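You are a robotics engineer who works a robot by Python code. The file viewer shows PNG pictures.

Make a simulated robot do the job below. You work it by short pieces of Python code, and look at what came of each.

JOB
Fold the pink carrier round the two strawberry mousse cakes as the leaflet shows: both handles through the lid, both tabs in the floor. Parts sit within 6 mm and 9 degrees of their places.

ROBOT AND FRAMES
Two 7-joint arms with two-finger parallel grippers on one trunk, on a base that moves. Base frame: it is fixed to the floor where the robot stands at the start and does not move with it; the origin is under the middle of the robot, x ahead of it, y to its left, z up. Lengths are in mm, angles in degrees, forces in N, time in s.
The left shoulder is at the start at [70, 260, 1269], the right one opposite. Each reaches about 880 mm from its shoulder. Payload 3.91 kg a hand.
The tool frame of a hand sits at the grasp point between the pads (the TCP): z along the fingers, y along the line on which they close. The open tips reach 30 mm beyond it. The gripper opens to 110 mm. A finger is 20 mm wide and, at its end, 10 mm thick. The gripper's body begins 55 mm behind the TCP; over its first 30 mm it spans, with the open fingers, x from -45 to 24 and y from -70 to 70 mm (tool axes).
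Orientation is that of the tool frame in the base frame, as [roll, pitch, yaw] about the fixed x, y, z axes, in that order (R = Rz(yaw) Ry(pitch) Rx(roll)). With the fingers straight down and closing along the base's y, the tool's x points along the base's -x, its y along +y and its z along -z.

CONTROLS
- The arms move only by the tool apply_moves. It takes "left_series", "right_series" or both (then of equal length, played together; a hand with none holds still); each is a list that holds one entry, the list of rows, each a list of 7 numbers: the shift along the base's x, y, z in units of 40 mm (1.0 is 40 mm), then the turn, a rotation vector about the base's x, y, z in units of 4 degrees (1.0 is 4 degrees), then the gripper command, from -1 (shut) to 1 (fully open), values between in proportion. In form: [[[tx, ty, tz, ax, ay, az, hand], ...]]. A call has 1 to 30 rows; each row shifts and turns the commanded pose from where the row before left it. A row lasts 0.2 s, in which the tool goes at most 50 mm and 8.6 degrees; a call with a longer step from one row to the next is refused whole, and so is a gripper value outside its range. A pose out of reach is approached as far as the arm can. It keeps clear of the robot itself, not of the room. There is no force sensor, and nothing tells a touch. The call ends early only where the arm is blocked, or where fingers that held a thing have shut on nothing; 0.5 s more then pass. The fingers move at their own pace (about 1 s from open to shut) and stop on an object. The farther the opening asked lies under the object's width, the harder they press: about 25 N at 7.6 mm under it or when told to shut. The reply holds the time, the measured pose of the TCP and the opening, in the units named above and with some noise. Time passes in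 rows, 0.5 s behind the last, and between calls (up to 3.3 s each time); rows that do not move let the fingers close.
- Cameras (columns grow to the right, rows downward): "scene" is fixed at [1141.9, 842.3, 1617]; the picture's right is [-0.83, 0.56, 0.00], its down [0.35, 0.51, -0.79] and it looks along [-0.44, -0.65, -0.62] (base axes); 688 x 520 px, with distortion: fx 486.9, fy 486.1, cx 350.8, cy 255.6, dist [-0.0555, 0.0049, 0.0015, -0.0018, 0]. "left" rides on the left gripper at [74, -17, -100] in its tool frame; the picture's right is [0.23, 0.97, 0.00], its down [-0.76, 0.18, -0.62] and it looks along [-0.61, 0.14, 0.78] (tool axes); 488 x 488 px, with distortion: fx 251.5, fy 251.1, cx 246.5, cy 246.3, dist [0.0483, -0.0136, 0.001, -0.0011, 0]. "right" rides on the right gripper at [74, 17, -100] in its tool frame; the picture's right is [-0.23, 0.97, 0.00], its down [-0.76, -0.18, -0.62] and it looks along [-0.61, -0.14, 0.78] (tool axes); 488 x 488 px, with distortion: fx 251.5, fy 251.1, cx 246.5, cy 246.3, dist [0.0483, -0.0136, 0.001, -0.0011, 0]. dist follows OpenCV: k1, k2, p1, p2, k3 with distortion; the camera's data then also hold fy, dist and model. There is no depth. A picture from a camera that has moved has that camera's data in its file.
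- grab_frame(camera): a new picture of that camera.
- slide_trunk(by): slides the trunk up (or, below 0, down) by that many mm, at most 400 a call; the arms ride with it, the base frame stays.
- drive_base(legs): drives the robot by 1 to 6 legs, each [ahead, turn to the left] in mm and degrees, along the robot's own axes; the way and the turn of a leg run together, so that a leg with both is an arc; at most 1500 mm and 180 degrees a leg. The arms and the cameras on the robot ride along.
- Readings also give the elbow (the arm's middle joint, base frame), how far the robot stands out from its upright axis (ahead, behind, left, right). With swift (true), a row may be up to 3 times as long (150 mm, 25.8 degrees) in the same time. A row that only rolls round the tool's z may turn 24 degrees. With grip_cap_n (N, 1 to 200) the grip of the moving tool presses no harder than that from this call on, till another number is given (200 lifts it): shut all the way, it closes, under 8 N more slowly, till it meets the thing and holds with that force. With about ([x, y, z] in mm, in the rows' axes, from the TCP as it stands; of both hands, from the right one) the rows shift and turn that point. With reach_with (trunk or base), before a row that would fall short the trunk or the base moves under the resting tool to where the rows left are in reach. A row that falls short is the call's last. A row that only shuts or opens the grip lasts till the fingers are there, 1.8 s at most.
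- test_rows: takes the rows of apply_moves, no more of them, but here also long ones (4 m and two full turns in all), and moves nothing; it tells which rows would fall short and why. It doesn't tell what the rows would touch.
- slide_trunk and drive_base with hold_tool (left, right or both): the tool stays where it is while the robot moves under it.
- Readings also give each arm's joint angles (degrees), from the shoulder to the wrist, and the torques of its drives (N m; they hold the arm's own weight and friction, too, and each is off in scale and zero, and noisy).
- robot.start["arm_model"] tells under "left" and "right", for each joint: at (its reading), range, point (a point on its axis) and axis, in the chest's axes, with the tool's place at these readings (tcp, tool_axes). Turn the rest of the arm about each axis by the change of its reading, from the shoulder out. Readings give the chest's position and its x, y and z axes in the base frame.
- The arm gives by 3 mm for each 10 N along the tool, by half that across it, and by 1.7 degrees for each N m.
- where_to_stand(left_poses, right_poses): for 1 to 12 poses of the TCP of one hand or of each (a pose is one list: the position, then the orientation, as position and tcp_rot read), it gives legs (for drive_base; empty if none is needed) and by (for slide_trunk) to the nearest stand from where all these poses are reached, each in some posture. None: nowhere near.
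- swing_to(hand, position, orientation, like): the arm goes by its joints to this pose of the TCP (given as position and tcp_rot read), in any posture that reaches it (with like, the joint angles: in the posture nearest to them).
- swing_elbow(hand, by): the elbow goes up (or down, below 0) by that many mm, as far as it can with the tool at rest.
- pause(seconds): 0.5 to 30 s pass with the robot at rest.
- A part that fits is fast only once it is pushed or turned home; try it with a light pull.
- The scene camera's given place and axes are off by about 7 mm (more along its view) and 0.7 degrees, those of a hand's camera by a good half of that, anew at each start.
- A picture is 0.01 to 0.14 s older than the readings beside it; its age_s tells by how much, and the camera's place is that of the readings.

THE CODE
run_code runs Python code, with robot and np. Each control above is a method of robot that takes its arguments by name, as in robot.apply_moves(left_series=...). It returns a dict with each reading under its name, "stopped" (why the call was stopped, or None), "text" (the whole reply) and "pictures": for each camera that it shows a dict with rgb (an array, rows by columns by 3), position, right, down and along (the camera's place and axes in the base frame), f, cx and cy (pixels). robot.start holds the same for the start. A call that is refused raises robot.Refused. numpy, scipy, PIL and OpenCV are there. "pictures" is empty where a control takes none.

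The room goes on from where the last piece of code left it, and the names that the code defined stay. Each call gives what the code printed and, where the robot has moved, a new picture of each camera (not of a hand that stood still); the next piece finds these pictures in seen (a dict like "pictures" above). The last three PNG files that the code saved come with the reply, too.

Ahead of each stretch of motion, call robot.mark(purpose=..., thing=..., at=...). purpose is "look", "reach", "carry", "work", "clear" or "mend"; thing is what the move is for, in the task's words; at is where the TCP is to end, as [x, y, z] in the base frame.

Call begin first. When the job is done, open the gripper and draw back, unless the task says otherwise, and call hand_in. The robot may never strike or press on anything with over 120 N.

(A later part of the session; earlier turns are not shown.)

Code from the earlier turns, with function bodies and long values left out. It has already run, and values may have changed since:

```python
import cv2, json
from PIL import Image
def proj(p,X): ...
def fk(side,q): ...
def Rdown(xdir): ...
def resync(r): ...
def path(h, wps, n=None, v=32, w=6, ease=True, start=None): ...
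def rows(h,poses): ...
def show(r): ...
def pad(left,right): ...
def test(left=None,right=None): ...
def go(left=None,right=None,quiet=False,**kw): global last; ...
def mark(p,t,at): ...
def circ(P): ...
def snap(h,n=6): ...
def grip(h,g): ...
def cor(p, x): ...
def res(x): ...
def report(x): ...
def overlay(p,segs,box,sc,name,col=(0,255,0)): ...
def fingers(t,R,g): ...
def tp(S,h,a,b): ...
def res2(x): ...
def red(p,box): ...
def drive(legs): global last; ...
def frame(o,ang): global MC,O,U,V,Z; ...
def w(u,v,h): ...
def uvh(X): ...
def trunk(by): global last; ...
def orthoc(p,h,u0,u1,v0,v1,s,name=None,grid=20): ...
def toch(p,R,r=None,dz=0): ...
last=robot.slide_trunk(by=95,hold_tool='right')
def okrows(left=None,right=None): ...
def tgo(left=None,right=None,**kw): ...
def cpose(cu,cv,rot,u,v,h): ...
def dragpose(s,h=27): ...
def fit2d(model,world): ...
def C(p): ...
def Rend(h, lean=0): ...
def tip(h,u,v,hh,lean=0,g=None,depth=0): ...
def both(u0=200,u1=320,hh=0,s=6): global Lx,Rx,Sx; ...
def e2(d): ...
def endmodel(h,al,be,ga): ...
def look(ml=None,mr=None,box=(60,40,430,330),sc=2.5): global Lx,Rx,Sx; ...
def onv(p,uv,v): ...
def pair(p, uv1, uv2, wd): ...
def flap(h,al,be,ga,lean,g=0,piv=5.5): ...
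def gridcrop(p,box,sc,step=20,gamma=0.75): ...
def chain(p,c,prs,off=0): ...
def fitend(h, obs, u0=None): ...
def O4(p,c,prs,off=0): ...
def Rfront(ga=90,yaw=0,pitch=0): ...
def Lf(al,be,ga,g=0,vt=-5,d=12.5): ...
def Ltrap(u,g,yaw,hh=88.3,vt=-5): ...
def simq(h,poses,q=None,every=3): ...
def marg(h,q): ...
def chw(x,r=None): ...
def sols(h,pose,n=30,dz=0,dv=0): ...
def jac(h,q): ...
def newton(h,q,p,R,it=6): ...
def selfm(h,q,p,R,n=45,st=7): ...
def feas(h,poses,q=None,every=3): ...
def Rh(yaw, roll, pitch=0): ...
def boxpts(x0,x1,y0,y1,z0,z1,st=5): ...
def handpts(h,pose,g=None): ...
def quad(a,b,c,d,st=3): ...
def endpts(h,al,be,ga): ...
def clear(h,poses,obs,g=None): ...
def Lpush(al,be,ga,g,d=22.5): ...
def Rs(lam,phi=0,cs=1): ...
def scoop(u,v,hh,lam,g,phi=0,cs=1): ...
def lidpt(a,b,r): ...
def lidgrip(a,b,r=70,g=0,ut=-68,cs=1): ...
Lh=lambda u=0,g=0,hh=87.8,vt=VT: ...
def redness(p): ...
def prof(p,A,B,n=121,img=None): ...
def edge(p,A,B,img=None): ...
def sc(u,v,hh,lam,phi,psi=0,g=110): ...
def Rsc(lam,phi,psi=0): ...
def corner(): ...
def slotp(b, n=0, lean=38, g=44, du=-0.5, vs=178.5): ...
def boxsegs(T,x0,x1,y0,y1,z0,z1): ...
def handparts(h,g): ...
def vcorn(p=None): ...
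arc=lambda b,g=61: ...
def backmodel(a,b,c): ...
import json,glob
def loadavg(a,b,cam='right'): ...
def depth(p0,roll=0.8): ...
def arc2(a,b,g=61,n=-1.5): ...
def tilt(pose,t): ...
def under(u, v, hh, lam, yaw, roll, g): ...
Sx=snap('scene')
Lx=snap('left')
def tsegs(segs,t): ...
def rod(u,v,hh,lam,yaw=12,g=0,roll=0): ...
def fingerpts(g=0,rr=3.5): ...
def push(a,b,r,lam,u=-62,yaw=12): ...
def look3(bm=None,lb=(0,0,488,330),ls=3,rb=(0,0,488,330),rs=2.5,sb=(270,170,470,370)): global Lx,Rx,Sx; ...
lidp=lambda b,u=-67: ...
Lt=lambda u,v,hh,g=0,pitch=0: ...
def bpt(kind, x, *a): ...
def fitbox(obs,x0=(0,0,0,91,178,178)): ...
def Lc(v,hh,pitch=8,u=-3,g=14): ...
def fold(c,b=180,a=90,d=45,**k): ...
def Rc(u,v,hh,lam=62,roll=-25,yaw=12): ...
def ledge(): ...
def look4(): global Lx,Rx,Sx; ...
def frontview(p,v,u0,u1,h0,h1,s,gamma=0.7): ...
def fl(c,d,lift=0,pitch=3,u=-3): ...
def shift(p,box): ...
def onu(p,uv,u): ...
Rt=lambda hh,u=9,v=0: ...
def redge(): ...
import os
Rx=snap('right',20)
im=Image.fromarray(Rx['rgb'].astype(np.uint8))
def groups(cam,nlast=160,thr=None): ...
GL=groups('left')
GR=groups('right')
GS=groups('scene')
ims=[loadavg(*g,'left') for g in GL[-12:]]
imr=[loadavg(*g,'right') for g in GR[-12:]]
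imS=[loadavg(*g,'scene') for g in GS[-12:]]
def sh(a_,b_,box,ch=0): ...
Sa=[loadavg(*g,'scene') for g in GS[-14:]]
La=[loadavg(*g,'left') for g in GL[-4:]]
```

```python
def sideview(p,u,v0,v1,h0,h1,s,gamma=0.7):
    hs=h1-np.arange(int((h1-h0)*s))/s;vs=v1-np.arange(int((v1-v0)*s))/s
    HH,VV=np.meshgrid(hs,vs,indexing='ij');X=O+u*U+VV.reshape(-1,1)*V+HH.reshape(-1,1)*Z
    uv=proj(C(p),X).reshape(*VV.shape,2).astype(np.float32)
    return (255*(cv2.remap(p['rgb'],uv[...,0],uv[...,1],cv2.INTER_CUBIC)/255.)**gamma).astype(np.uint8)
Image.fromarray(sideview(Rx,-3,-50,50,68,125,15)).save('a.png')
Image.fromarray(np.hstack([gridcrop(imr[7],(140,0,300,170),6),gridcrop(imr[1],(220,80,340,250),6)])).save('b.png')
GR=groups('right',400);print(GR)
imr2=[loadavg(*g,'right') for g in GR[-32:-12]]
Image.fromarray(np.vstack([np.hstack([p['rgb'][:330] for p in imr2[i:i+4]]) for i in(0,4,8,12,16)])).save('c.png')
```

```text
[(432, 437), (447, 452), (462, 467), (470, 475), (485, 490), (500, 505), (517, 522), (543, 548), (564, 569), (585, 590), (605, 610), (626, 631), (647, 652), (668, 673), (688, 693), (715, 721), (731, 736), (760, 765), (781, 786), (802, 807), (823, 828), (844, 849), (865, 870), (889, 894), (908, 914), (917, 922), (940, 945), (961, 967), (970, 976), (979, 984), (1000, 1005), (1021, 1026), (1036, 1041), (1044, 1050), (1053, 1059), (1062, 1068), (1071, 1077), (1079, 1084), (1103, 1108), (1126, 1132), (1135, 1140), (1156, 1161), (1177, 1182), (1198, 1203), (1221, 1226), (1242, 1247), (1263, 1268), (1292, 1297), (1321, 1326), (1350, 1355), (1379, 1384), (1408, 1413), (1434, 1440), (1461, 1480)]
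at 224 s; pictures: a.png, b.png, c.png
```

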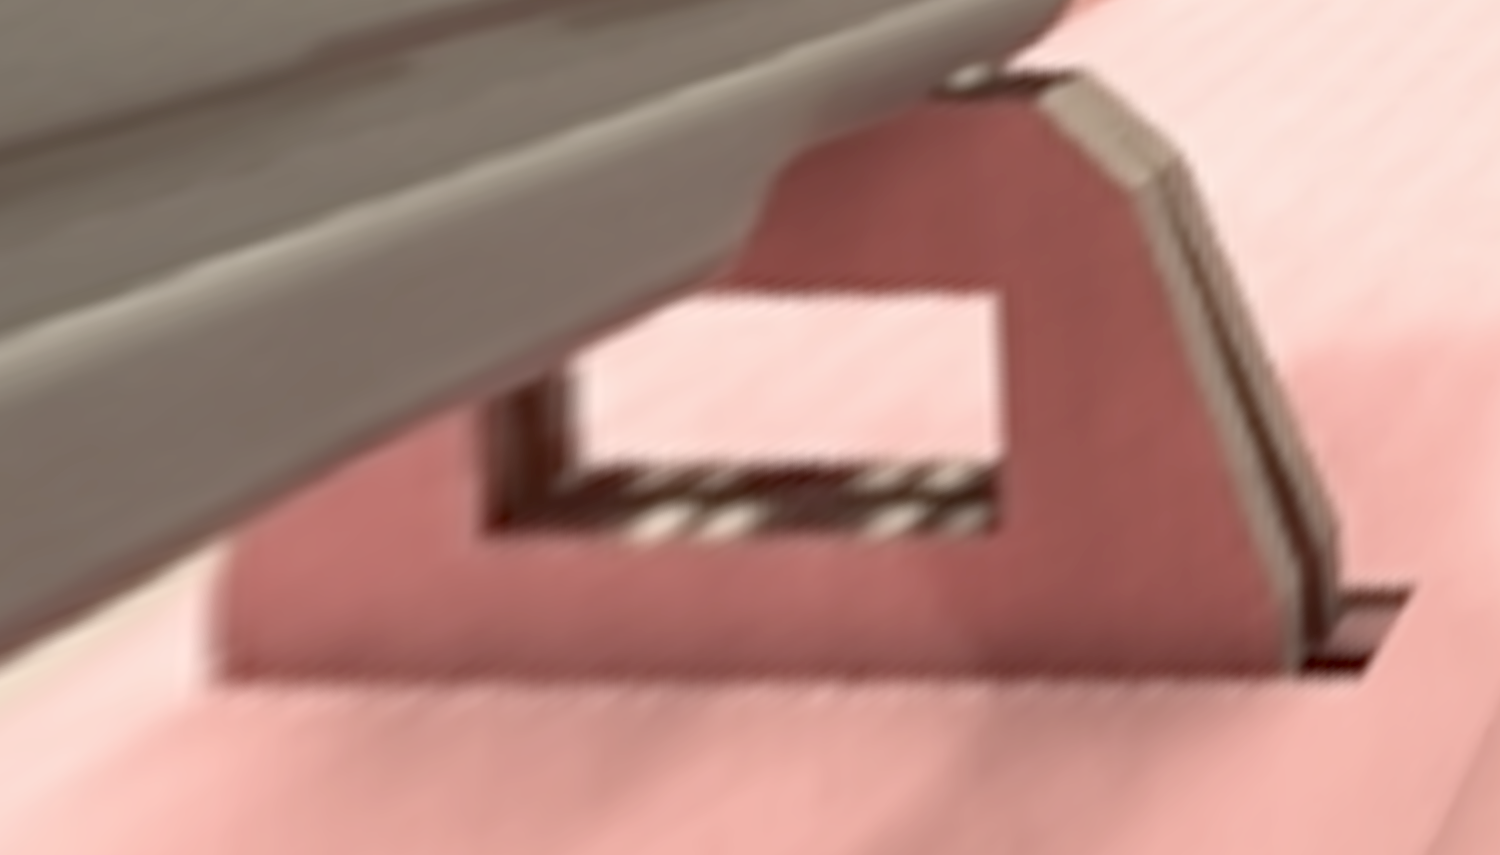

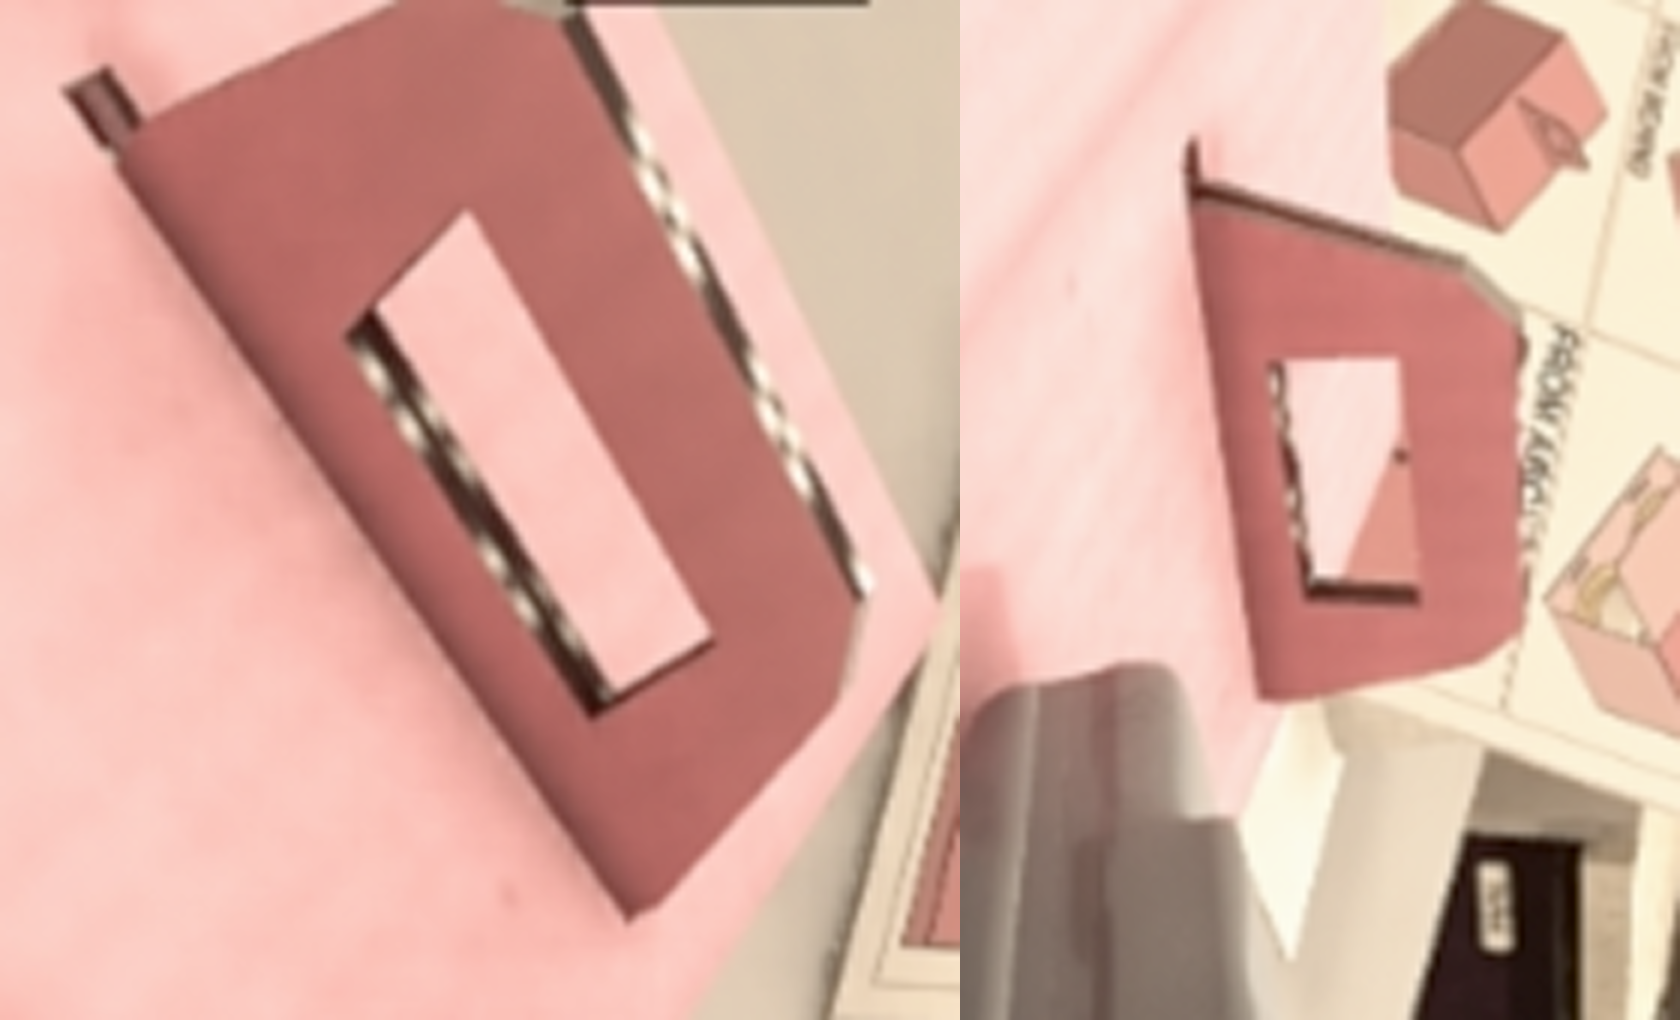

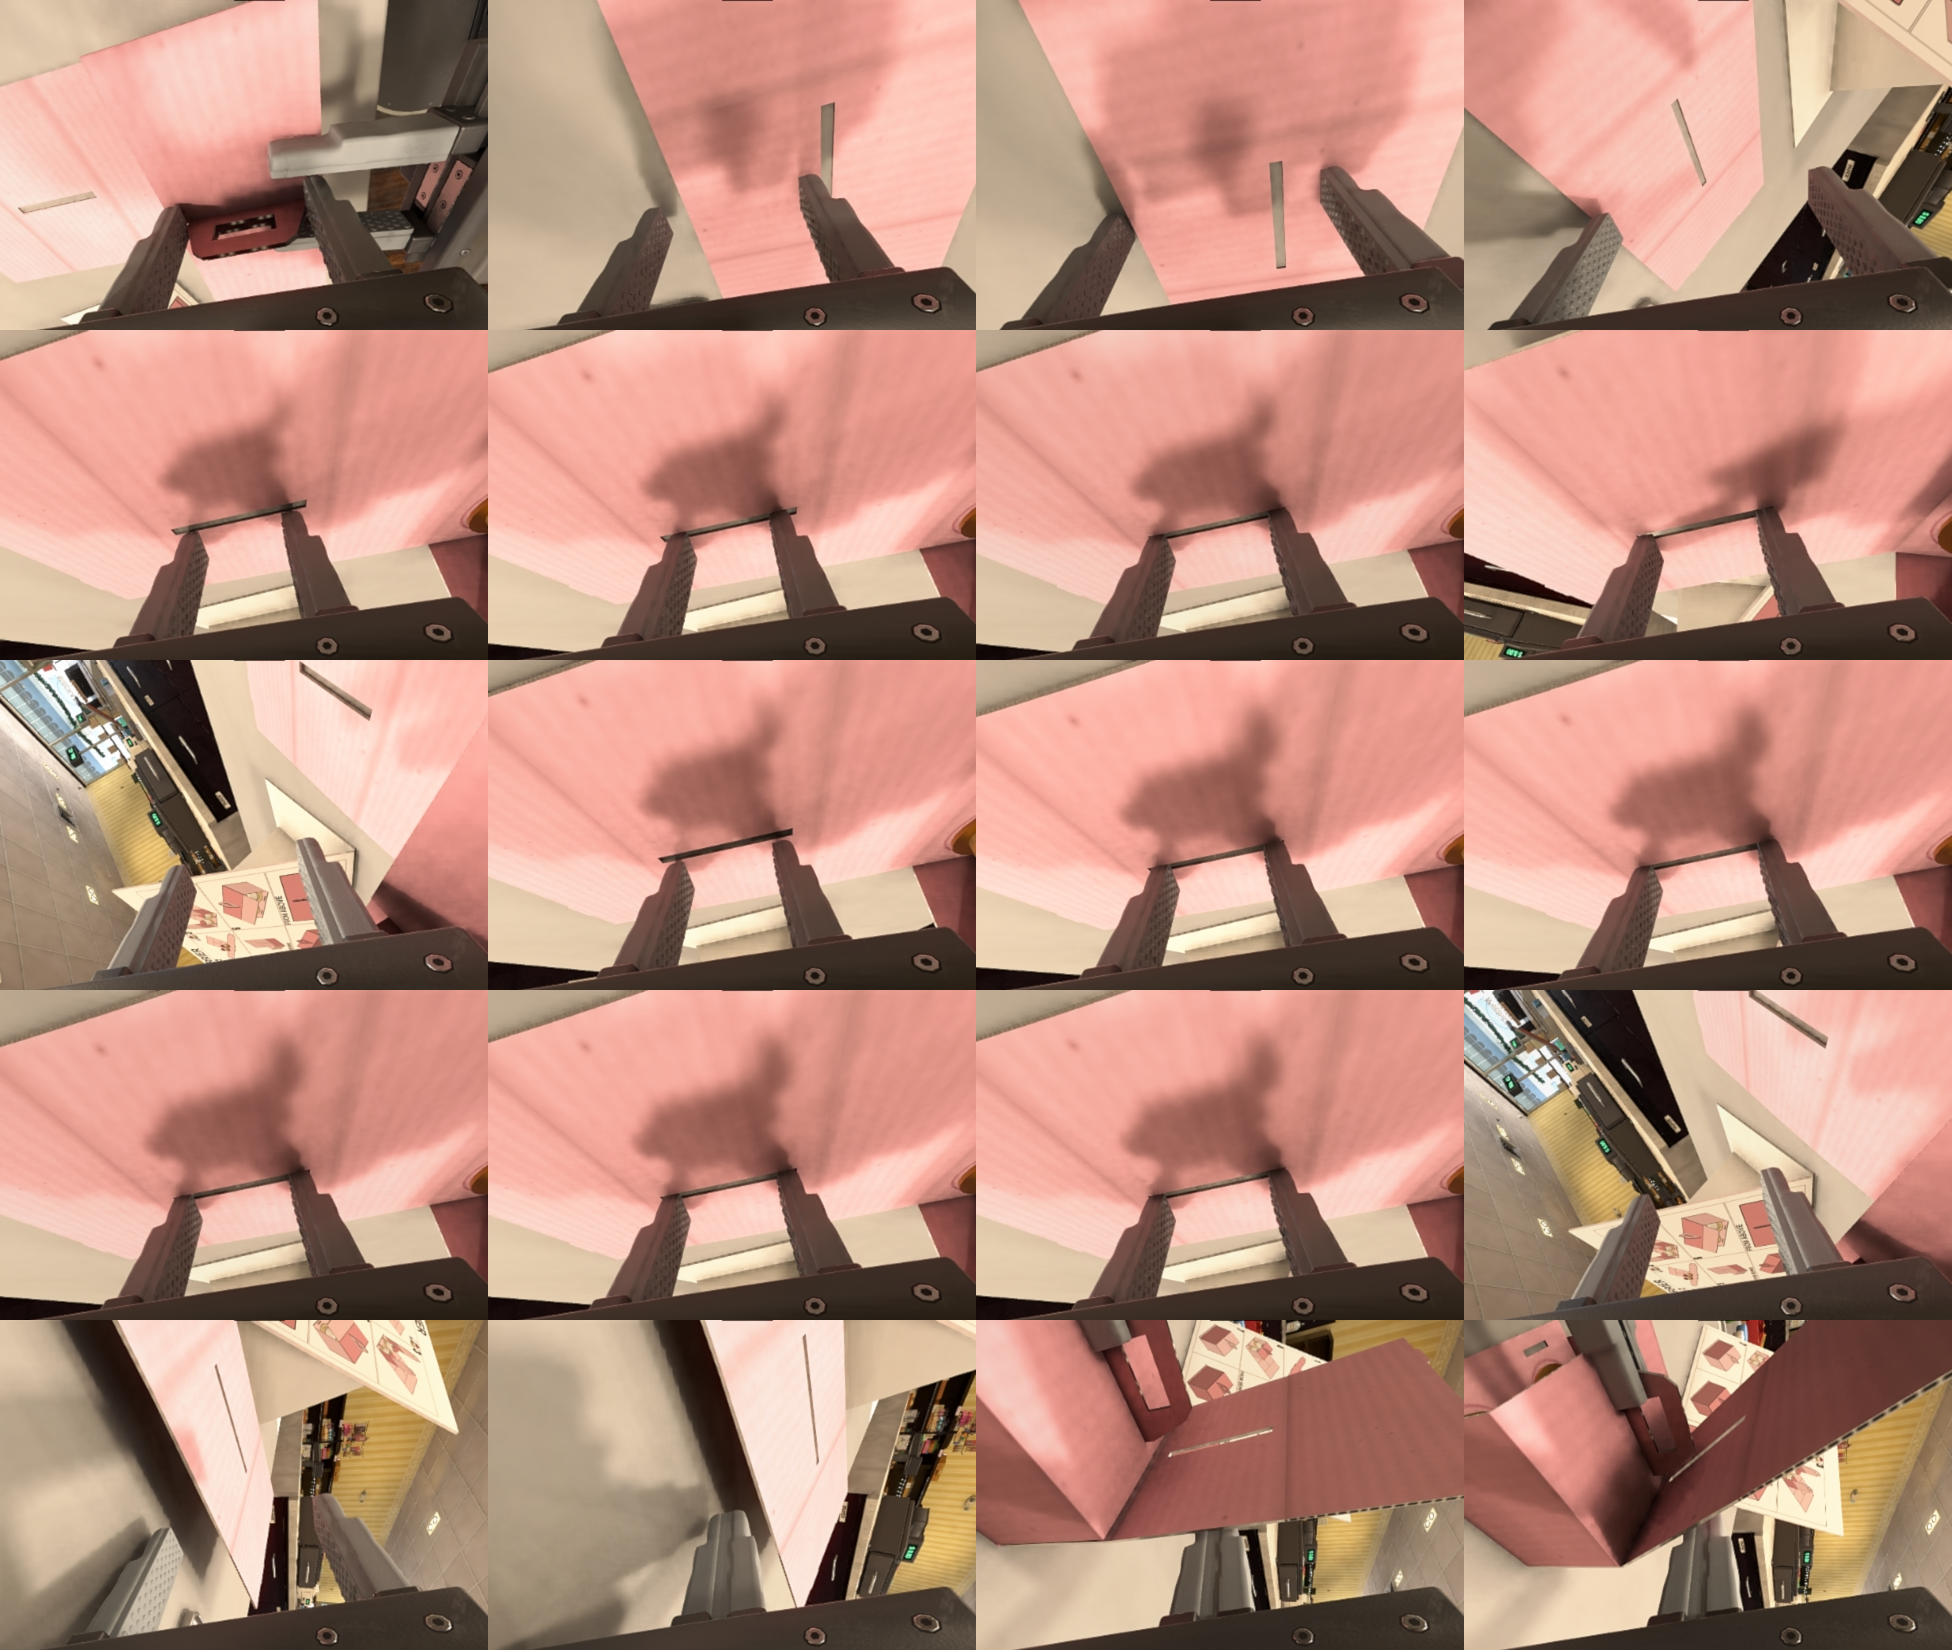

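```python
HIST=[dict(last)]
Lp,Rp,Sp=Lx,Rx,Sx
mark('mend','handles in the lid',Rt(108)[0])
tgo(None,path('right',[Rt(108)],n=3));print('right edge',redge());HIST.append(dict(last))
look4()
Image.fromarray(sideview(Rx,-3,-50,50,68,125,15)).save('a.png')
print([sh(Lp,Lx,b_) for b_ in[(80,90,102,112),(355,160,378,182),(52,228,74,250),(338,278,360,298),(232,122,254,142),(250,48,270,66),(268,48,290,66)]])
```

```text
t 224.6 stopped: None
left [624.3, 329.3, 880.1] [176.7, -86.0, -65.2] gap 14.5 err [-1.1  0.3 -0.2] q [-18.6, -3.0, -58.1, 104.5, 52.7, 5.8, 164.5] tq [-1.35, -6.99, 0.5, 8.56, -0.77, 0.68, 0.01]
right [649.2, 224.1, 952.3] [103.8, 2.9, 99.9] gap 0.1 err [-3.   0.9  5.5] q [42.7, 38.1, -74.4, 109.8, -13.7, -1.3, 137.1] tq [12.35, 5.58, 2.23, 0.91, -1.09, -1.04, -0.14]
right edge [  6.8  -2.  114. ]
left edge [ -3.9 -86.   46.5]
[[-0.02, -0.06], [-0.12, -0.23], [0.15, -0.35], [-0.07, -0.32], [0.04, -0.21], [0.01, 0.96], [1.52, 1.25]]
at 225 s; pictures: scene, o1.png, s.png, a.png
```

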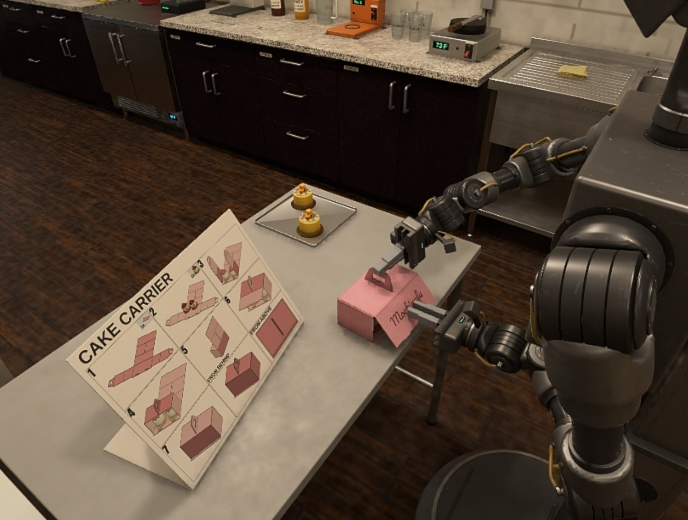

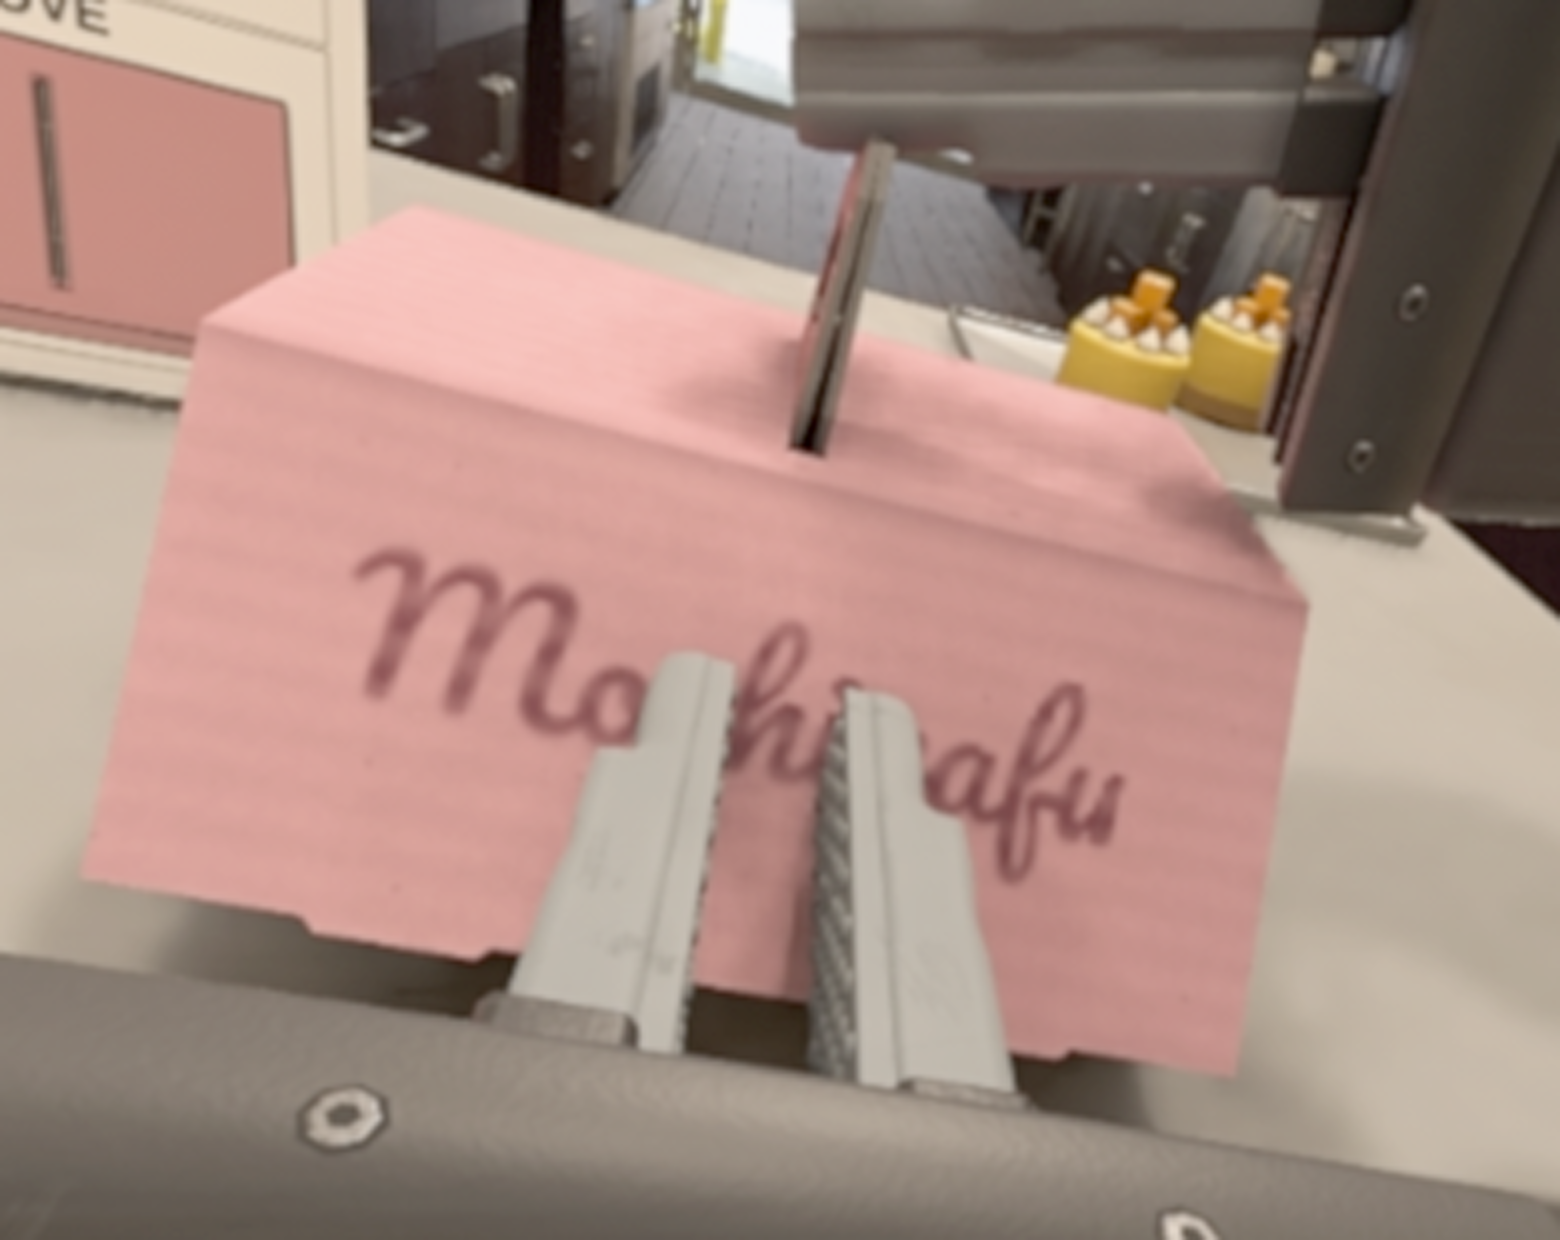

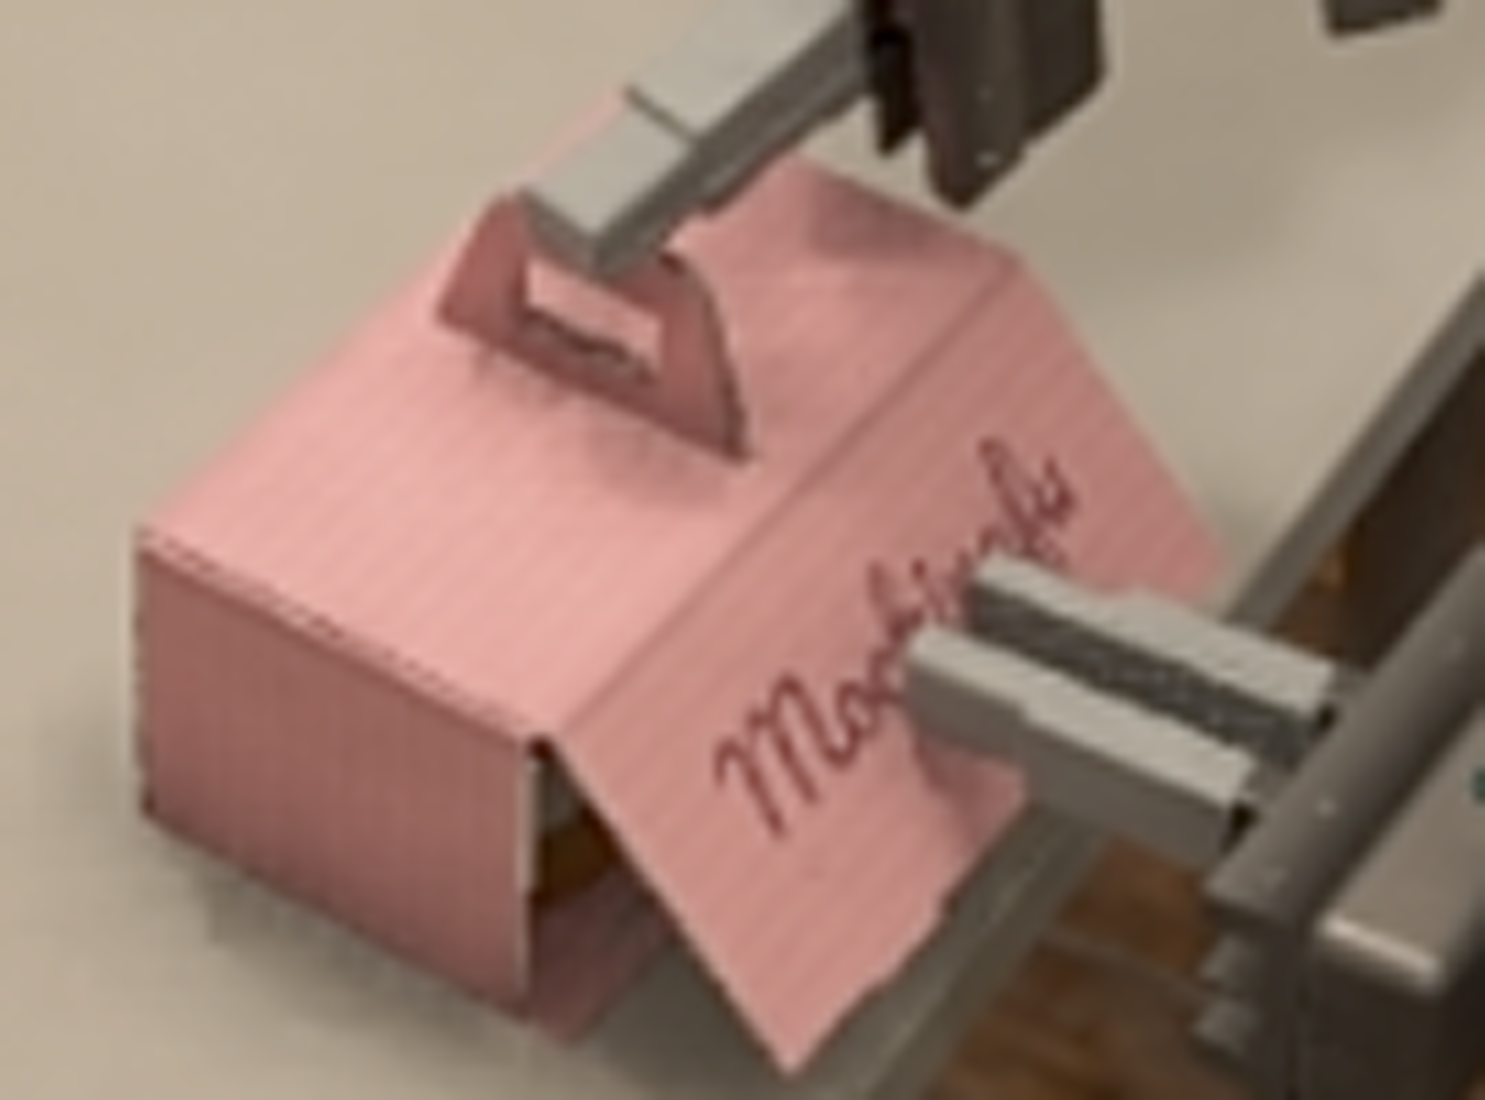

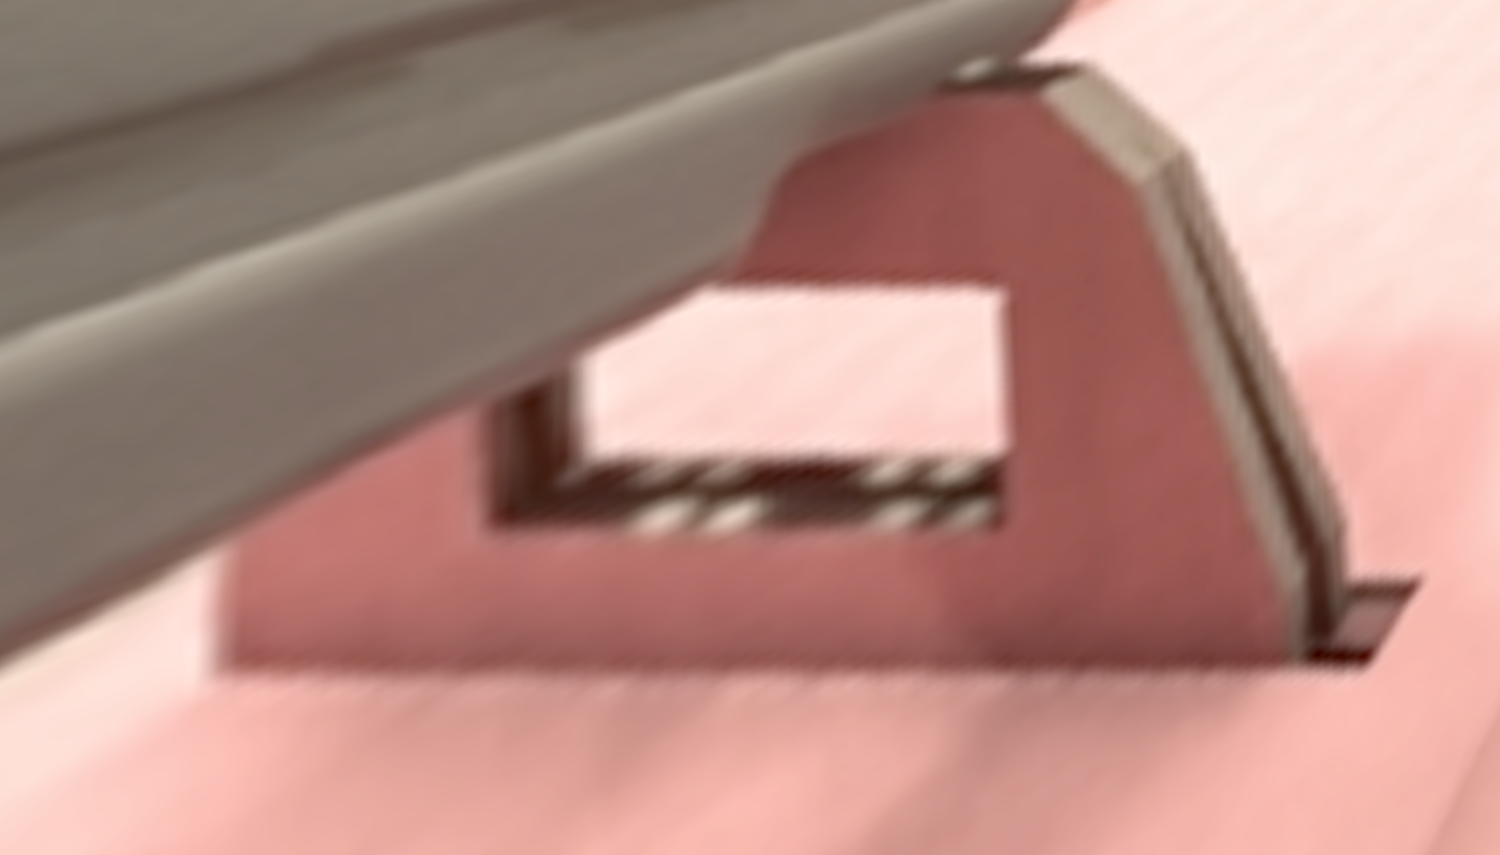

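```python
r=robot.grab_frame(camera='scene');print([k for k in r])
def dF(h,r0,r1,tip=(0,0,20)):
    q=np.array(r1[h+'_joint angles']);CA=np.array(r1['chest axes']).T
    def P_(q):
        p,R,_=fk(h,q);return CA@(p+R@np.array(tip,float))
    J=np.array([(P_(q+1e-3*np.eye(7)[i])-P_(q))/np.radians(1e-3)/1000 for i in range(7)])@MC
    d=np.array(r1[h+'_joint torques'])-np.array(r0[h+'_joint torques'])
    F=np.linalg.lstsq(J,d,rcond=None)[0];print('J',J.round(2).T.tolist());print('F uvh',F.round(1),'res',(d-J@F).round(2));return F
dF('right',HIST[0],HIST[1])
print(np.array(HIST[0]['chest position']),np.array(HIST[1]['chest position']),HIST[0]['chest axes'],HIST[1]['chest axes'])
print([sh(Sp,Sx,b_) for b_ in[(332,292,346,304),(332,318,346,330),(366,311,380,324),(362,274,372,285),(386,284,398,297),(364,336,380,348),(390,338,404,351)]])
a0=sideview(Rp,-3,-50,50,68,125,5);a1=sideview(Rx,-3,-50,50,68,125,5)
for nm,b_ in dict(hole_top=(300,85,350,120),hole_back=(145,150,200,195),slotfront=(445,185,490,235),lidline=(55,205,120,240)).items():print(nm,np.array(sh({'rgb':a0},{'rgb':a1},b_,1))/5)
```

```text
['stopped', 'text', 'taken', 'pictures']
J [[0.01, -0.5, -0.04, 0.18, 0.01, 0.07, -0.0], [0.32, 0.2, 0.35, -0.36, 0.19, -0.15, 0.0], [0.4, -0.19, 0.39, 0.32, 0.21, 0.13, 0.0]]
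F uvh [-0.5  0.4 -4. ] res [ 0.2   0.01 -0.14  0.01 -0.1  -0.03 -0.01]
[ 474.5  655.5 1271.8] [ 474.4  655.7 1271.7] [[0.4061, -0.9138, 0.0009], [0.9138, 0.4061, 0.0003], [-0.0006, 0.0007, 1.0]] [[0.4062, -0.9138, 0.0011], [0.9138, 0.4062, 0.0003], [-0.0008, 0.0008, 1.0]]
[[-0.03, 0.07], [-0.01, 0.03], [-0.01, -0.01], [0.01, 0.04], [-0.18, -0.31], [-0.03, -0.05], [0.01, -0.01]]
hole_top [ 0.294 -0.448]
hole_back [ 0.32 -0.44]
slotfront [ 0.418 -0.51 ]
lidline [ 0.322 -0.716]
at 225 s; pictures: none, as the robot has not moved
```

```python
Lp,Rp,Sp=Lx,Rx,Sx
mark('mend','handles in the lid',Rt(104.5)[0])
tgo(None,path('right',[Rt(104.5)],n=3));print('right edge',redge());HIST.append(dict(last))
look4();dF('right',HIST[-2],HIST[-1])
Image.fromarray(sideview(Rx,-3,-50,50,68,125,15)).save('a.png')
def cmp_():
    print([sh(Lp,Lx,b_) for b_ in[(80,90,102,112),(355,160,378,182),(52,228,74,250),(338,278,360,298),(232,122,254,142),(250,48,270,66),(268,48,290,66)]])
    print([sh(Sp,Sx,b_) for b_ in[(332,292,346,304),(332,318,346,330),(366,311,380,324),(362,274,372,285),(386,284,398,297),(364,336,380,348),(390,338,404,351)]])
    a0=sideview(Rp,-3,-50,50,68,125,5);a1=sideview(Rx,-3,-50,50,68,125,5)
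    for nm,b_ in dict(hole_top=(300,85,350,120),hole_back=(145,150,200,195),slotfront=(445,185,490,235),lidline=(55,205,120,240)).items():print(nm,sh({'rgb':a0},{'rgb':a1},b_,1),'/5')
cmp_()
```

```text
t 225.3 stopped: None
left [624.7, 329.5, 880.2] [176.7, -86.0, -65.2] gap 14.5 err [-0.7  0.5 -0.1] q [-18.7, -2.9, -58.1, 104.6, 52.7, 5.7, 164.5] tq [-1.57, -7.17, 0.34, 8.51, -0.73, 0.73, 0.04]
right [652.0, 223.9, 949.8] [103.6, 2.9, 99.9] gap 0.1 err [-0.2  0.7  6.5] q [42.5, 37.9, -74.4, 109.5, -13.5, -1.0, 136.7] tq [12.09, 5.94, 2.05, 0.96, -1.26, -1.19, -0.22]
right edge [  9.4  -0.8 111.5]
left edge [ -3.5 -86.   46.6]
J [[0.01, -0.5, -0.04, 0.18, 0.01, 0.07, -0.0], [0.32, 0.2, 0.36, -0.35, 0.19, -0.15, 0.0], [0.4, -0.2, 0.39, 0.32, 0.21, 0.13, 0.0]]
F uvh [-0.9 -0.5 -0.1] res [-0.02  0.    0.03  0.07 -0.03 -0.15 -0.08]
[[1.16, 0.5], [0.45, 0.36], [1.0, 0.53], [0.52, 0.31], [0.56, 0.65], [-0.94, 3.04], [5.09, 2.3]]
[[-0.0, -0.03], [-0.01, 0.09], [-0.02, 0.04], [0.08, 0.02], [-0.01, 0.18], [0.05, -0.01], [-0.03, 0.02]]
hole_top [7.74, 10.01] /5
hole_back [8.74, 9.73] /5
slotfront [4.03, 2.47] /5
lidline [9.4, 2.92] /5
at 225 s; pictures: scene, o1.png, s.png, a.png
```

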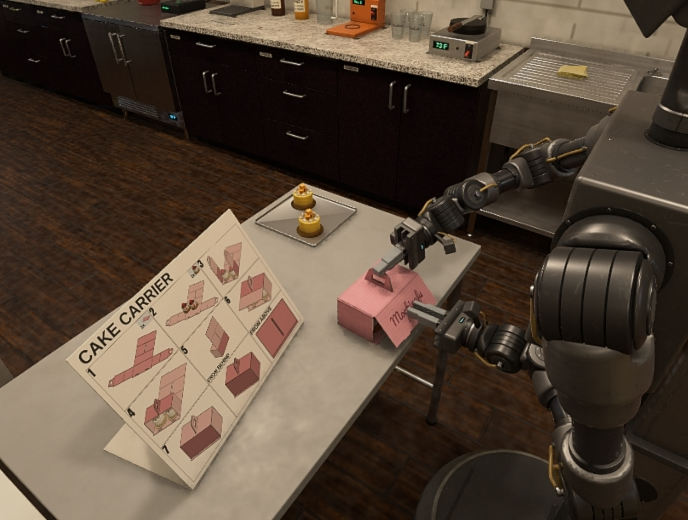

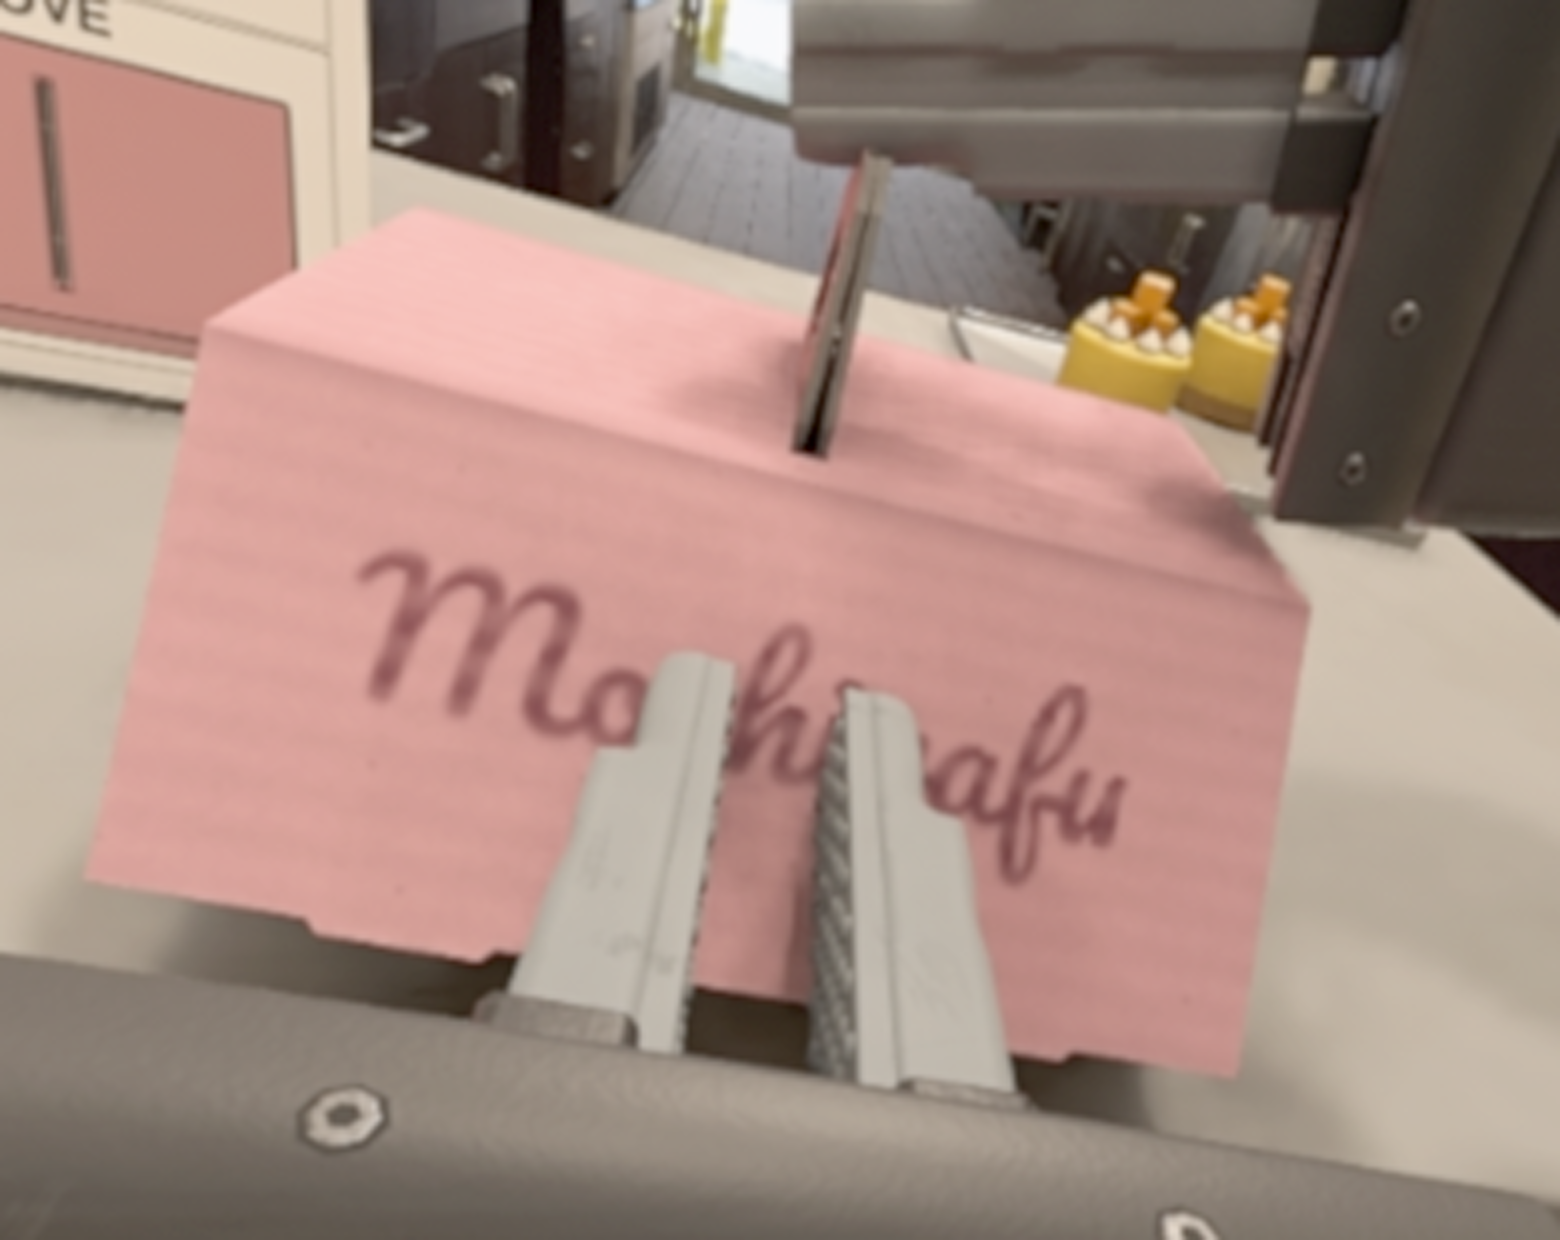

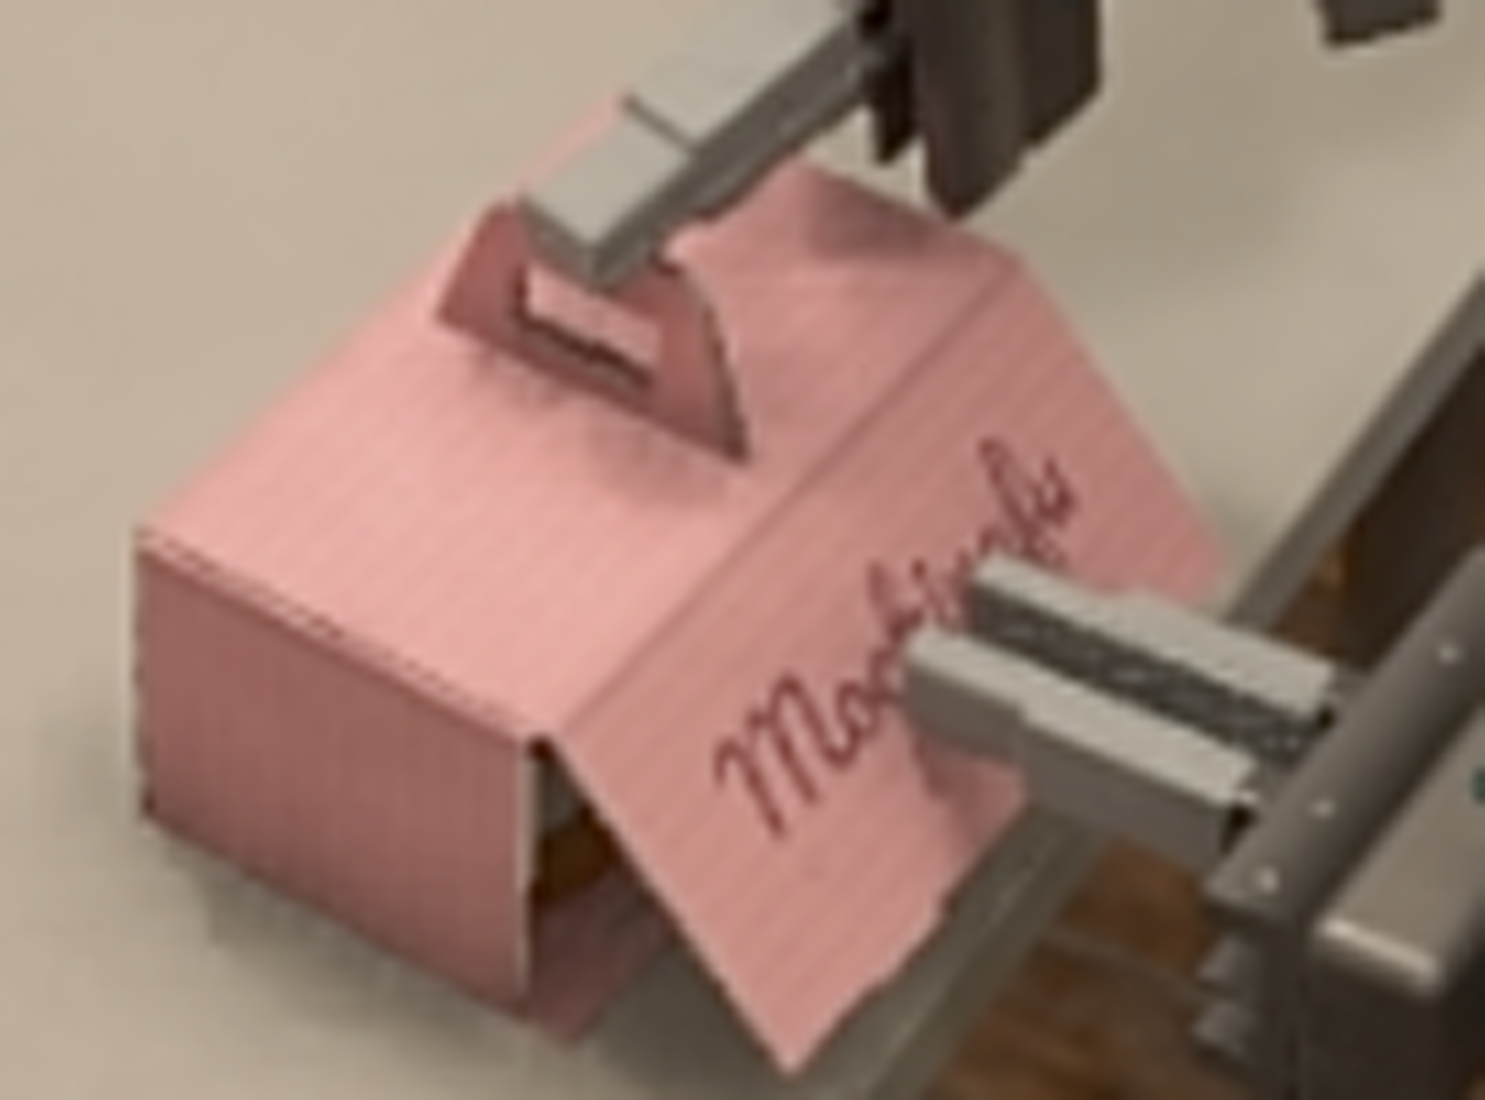

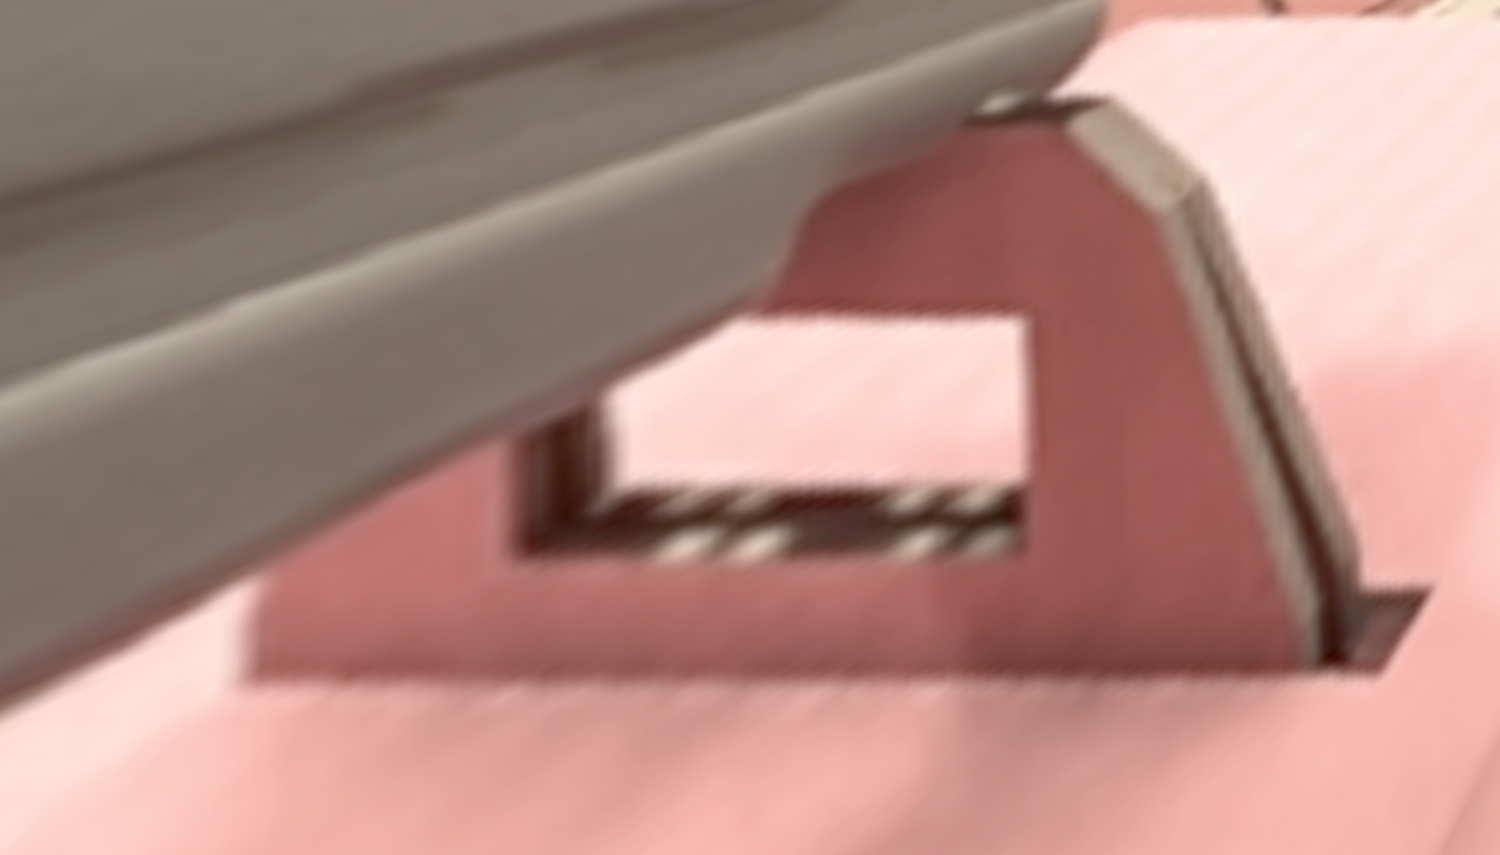

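```python
Lp,Rp,Sp=Lx,Rx,Sx
mark('mend','handles in the lid',Rt(117)[0])
P1=path('right',[Rt(103.3)],n=2);P2=path('right',[Rt(117)],n=5,start=P1[-1])
tgo(None,P1+P1[-1:]+P2);print('right edge',redge());HIST.append(dict(last))
look4();dF('right',HIST[-2],HIST[-1])
Image.fromarray(sideview(Rx,-3,-50,50,68,125,15)).save('a.png')
cmp_()
```

```text
t 227.3 stopped: None
left [625.9, 329.3, 879.3] [176.7, -85.9, -65.2] gap 14.5 err [ 0.5  0.3 -1. ] q [-18.7, -2.9, -58.2, 104.6, 52.8, 5.7, 164.4] tq [-1.34, -7.23, 0.47, 8.27, -0.75, 0.7, 0.05]
right [652.1, 223.7, 956.8] [104.6, 2.9, 100.0] gap 0.1 err [-0.1  0.5  1. ] q [43.2, 38.2, -74.0, 110.9, -14.8, -2.6, 137.9] tq [19.1, 3.95, 7.74, 4.8, 1.54, 0.54, -0.02]
right edge [  9.1  -0.6 118.1]
left edge [ -2.4 -85.4  45.7]
J [[0.01, -0.5, -0.04, 0.18, 0.02, 0.07, -0.0], [0.32, 0.2, 0.35, -0.36, 0.19, -0.15, 0.0], [0.4, -0.19, 0.39, 0.32, 0.22, 0.13, 0.0]]
F uvh [-1.   1.3 14.5] res [ 0.8   0.03 -0.47 -0.09 -0.56  0.14  0.2 ]
[[-3.8, -0.14], [4.13, -4.49], [2.94, -6.7], [-0.66, -6.21], [2.55, -7.35], [-4.33, -7.39], None]
[[-0.28, -0.26], [0.02, 0.0], [-0.37, -2.2], [0.19, -0.45], [0.26, -1.62], [-0.02, 0.0], [-1.5, -1.81]]
hole_top [-25.61, 3.17] /5
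hole_back None /5
slotfront None /5
lidline [-16.28, -5.77] /5
at 227 s; pictures: scene, right, o1.png, s.png, a.png
```

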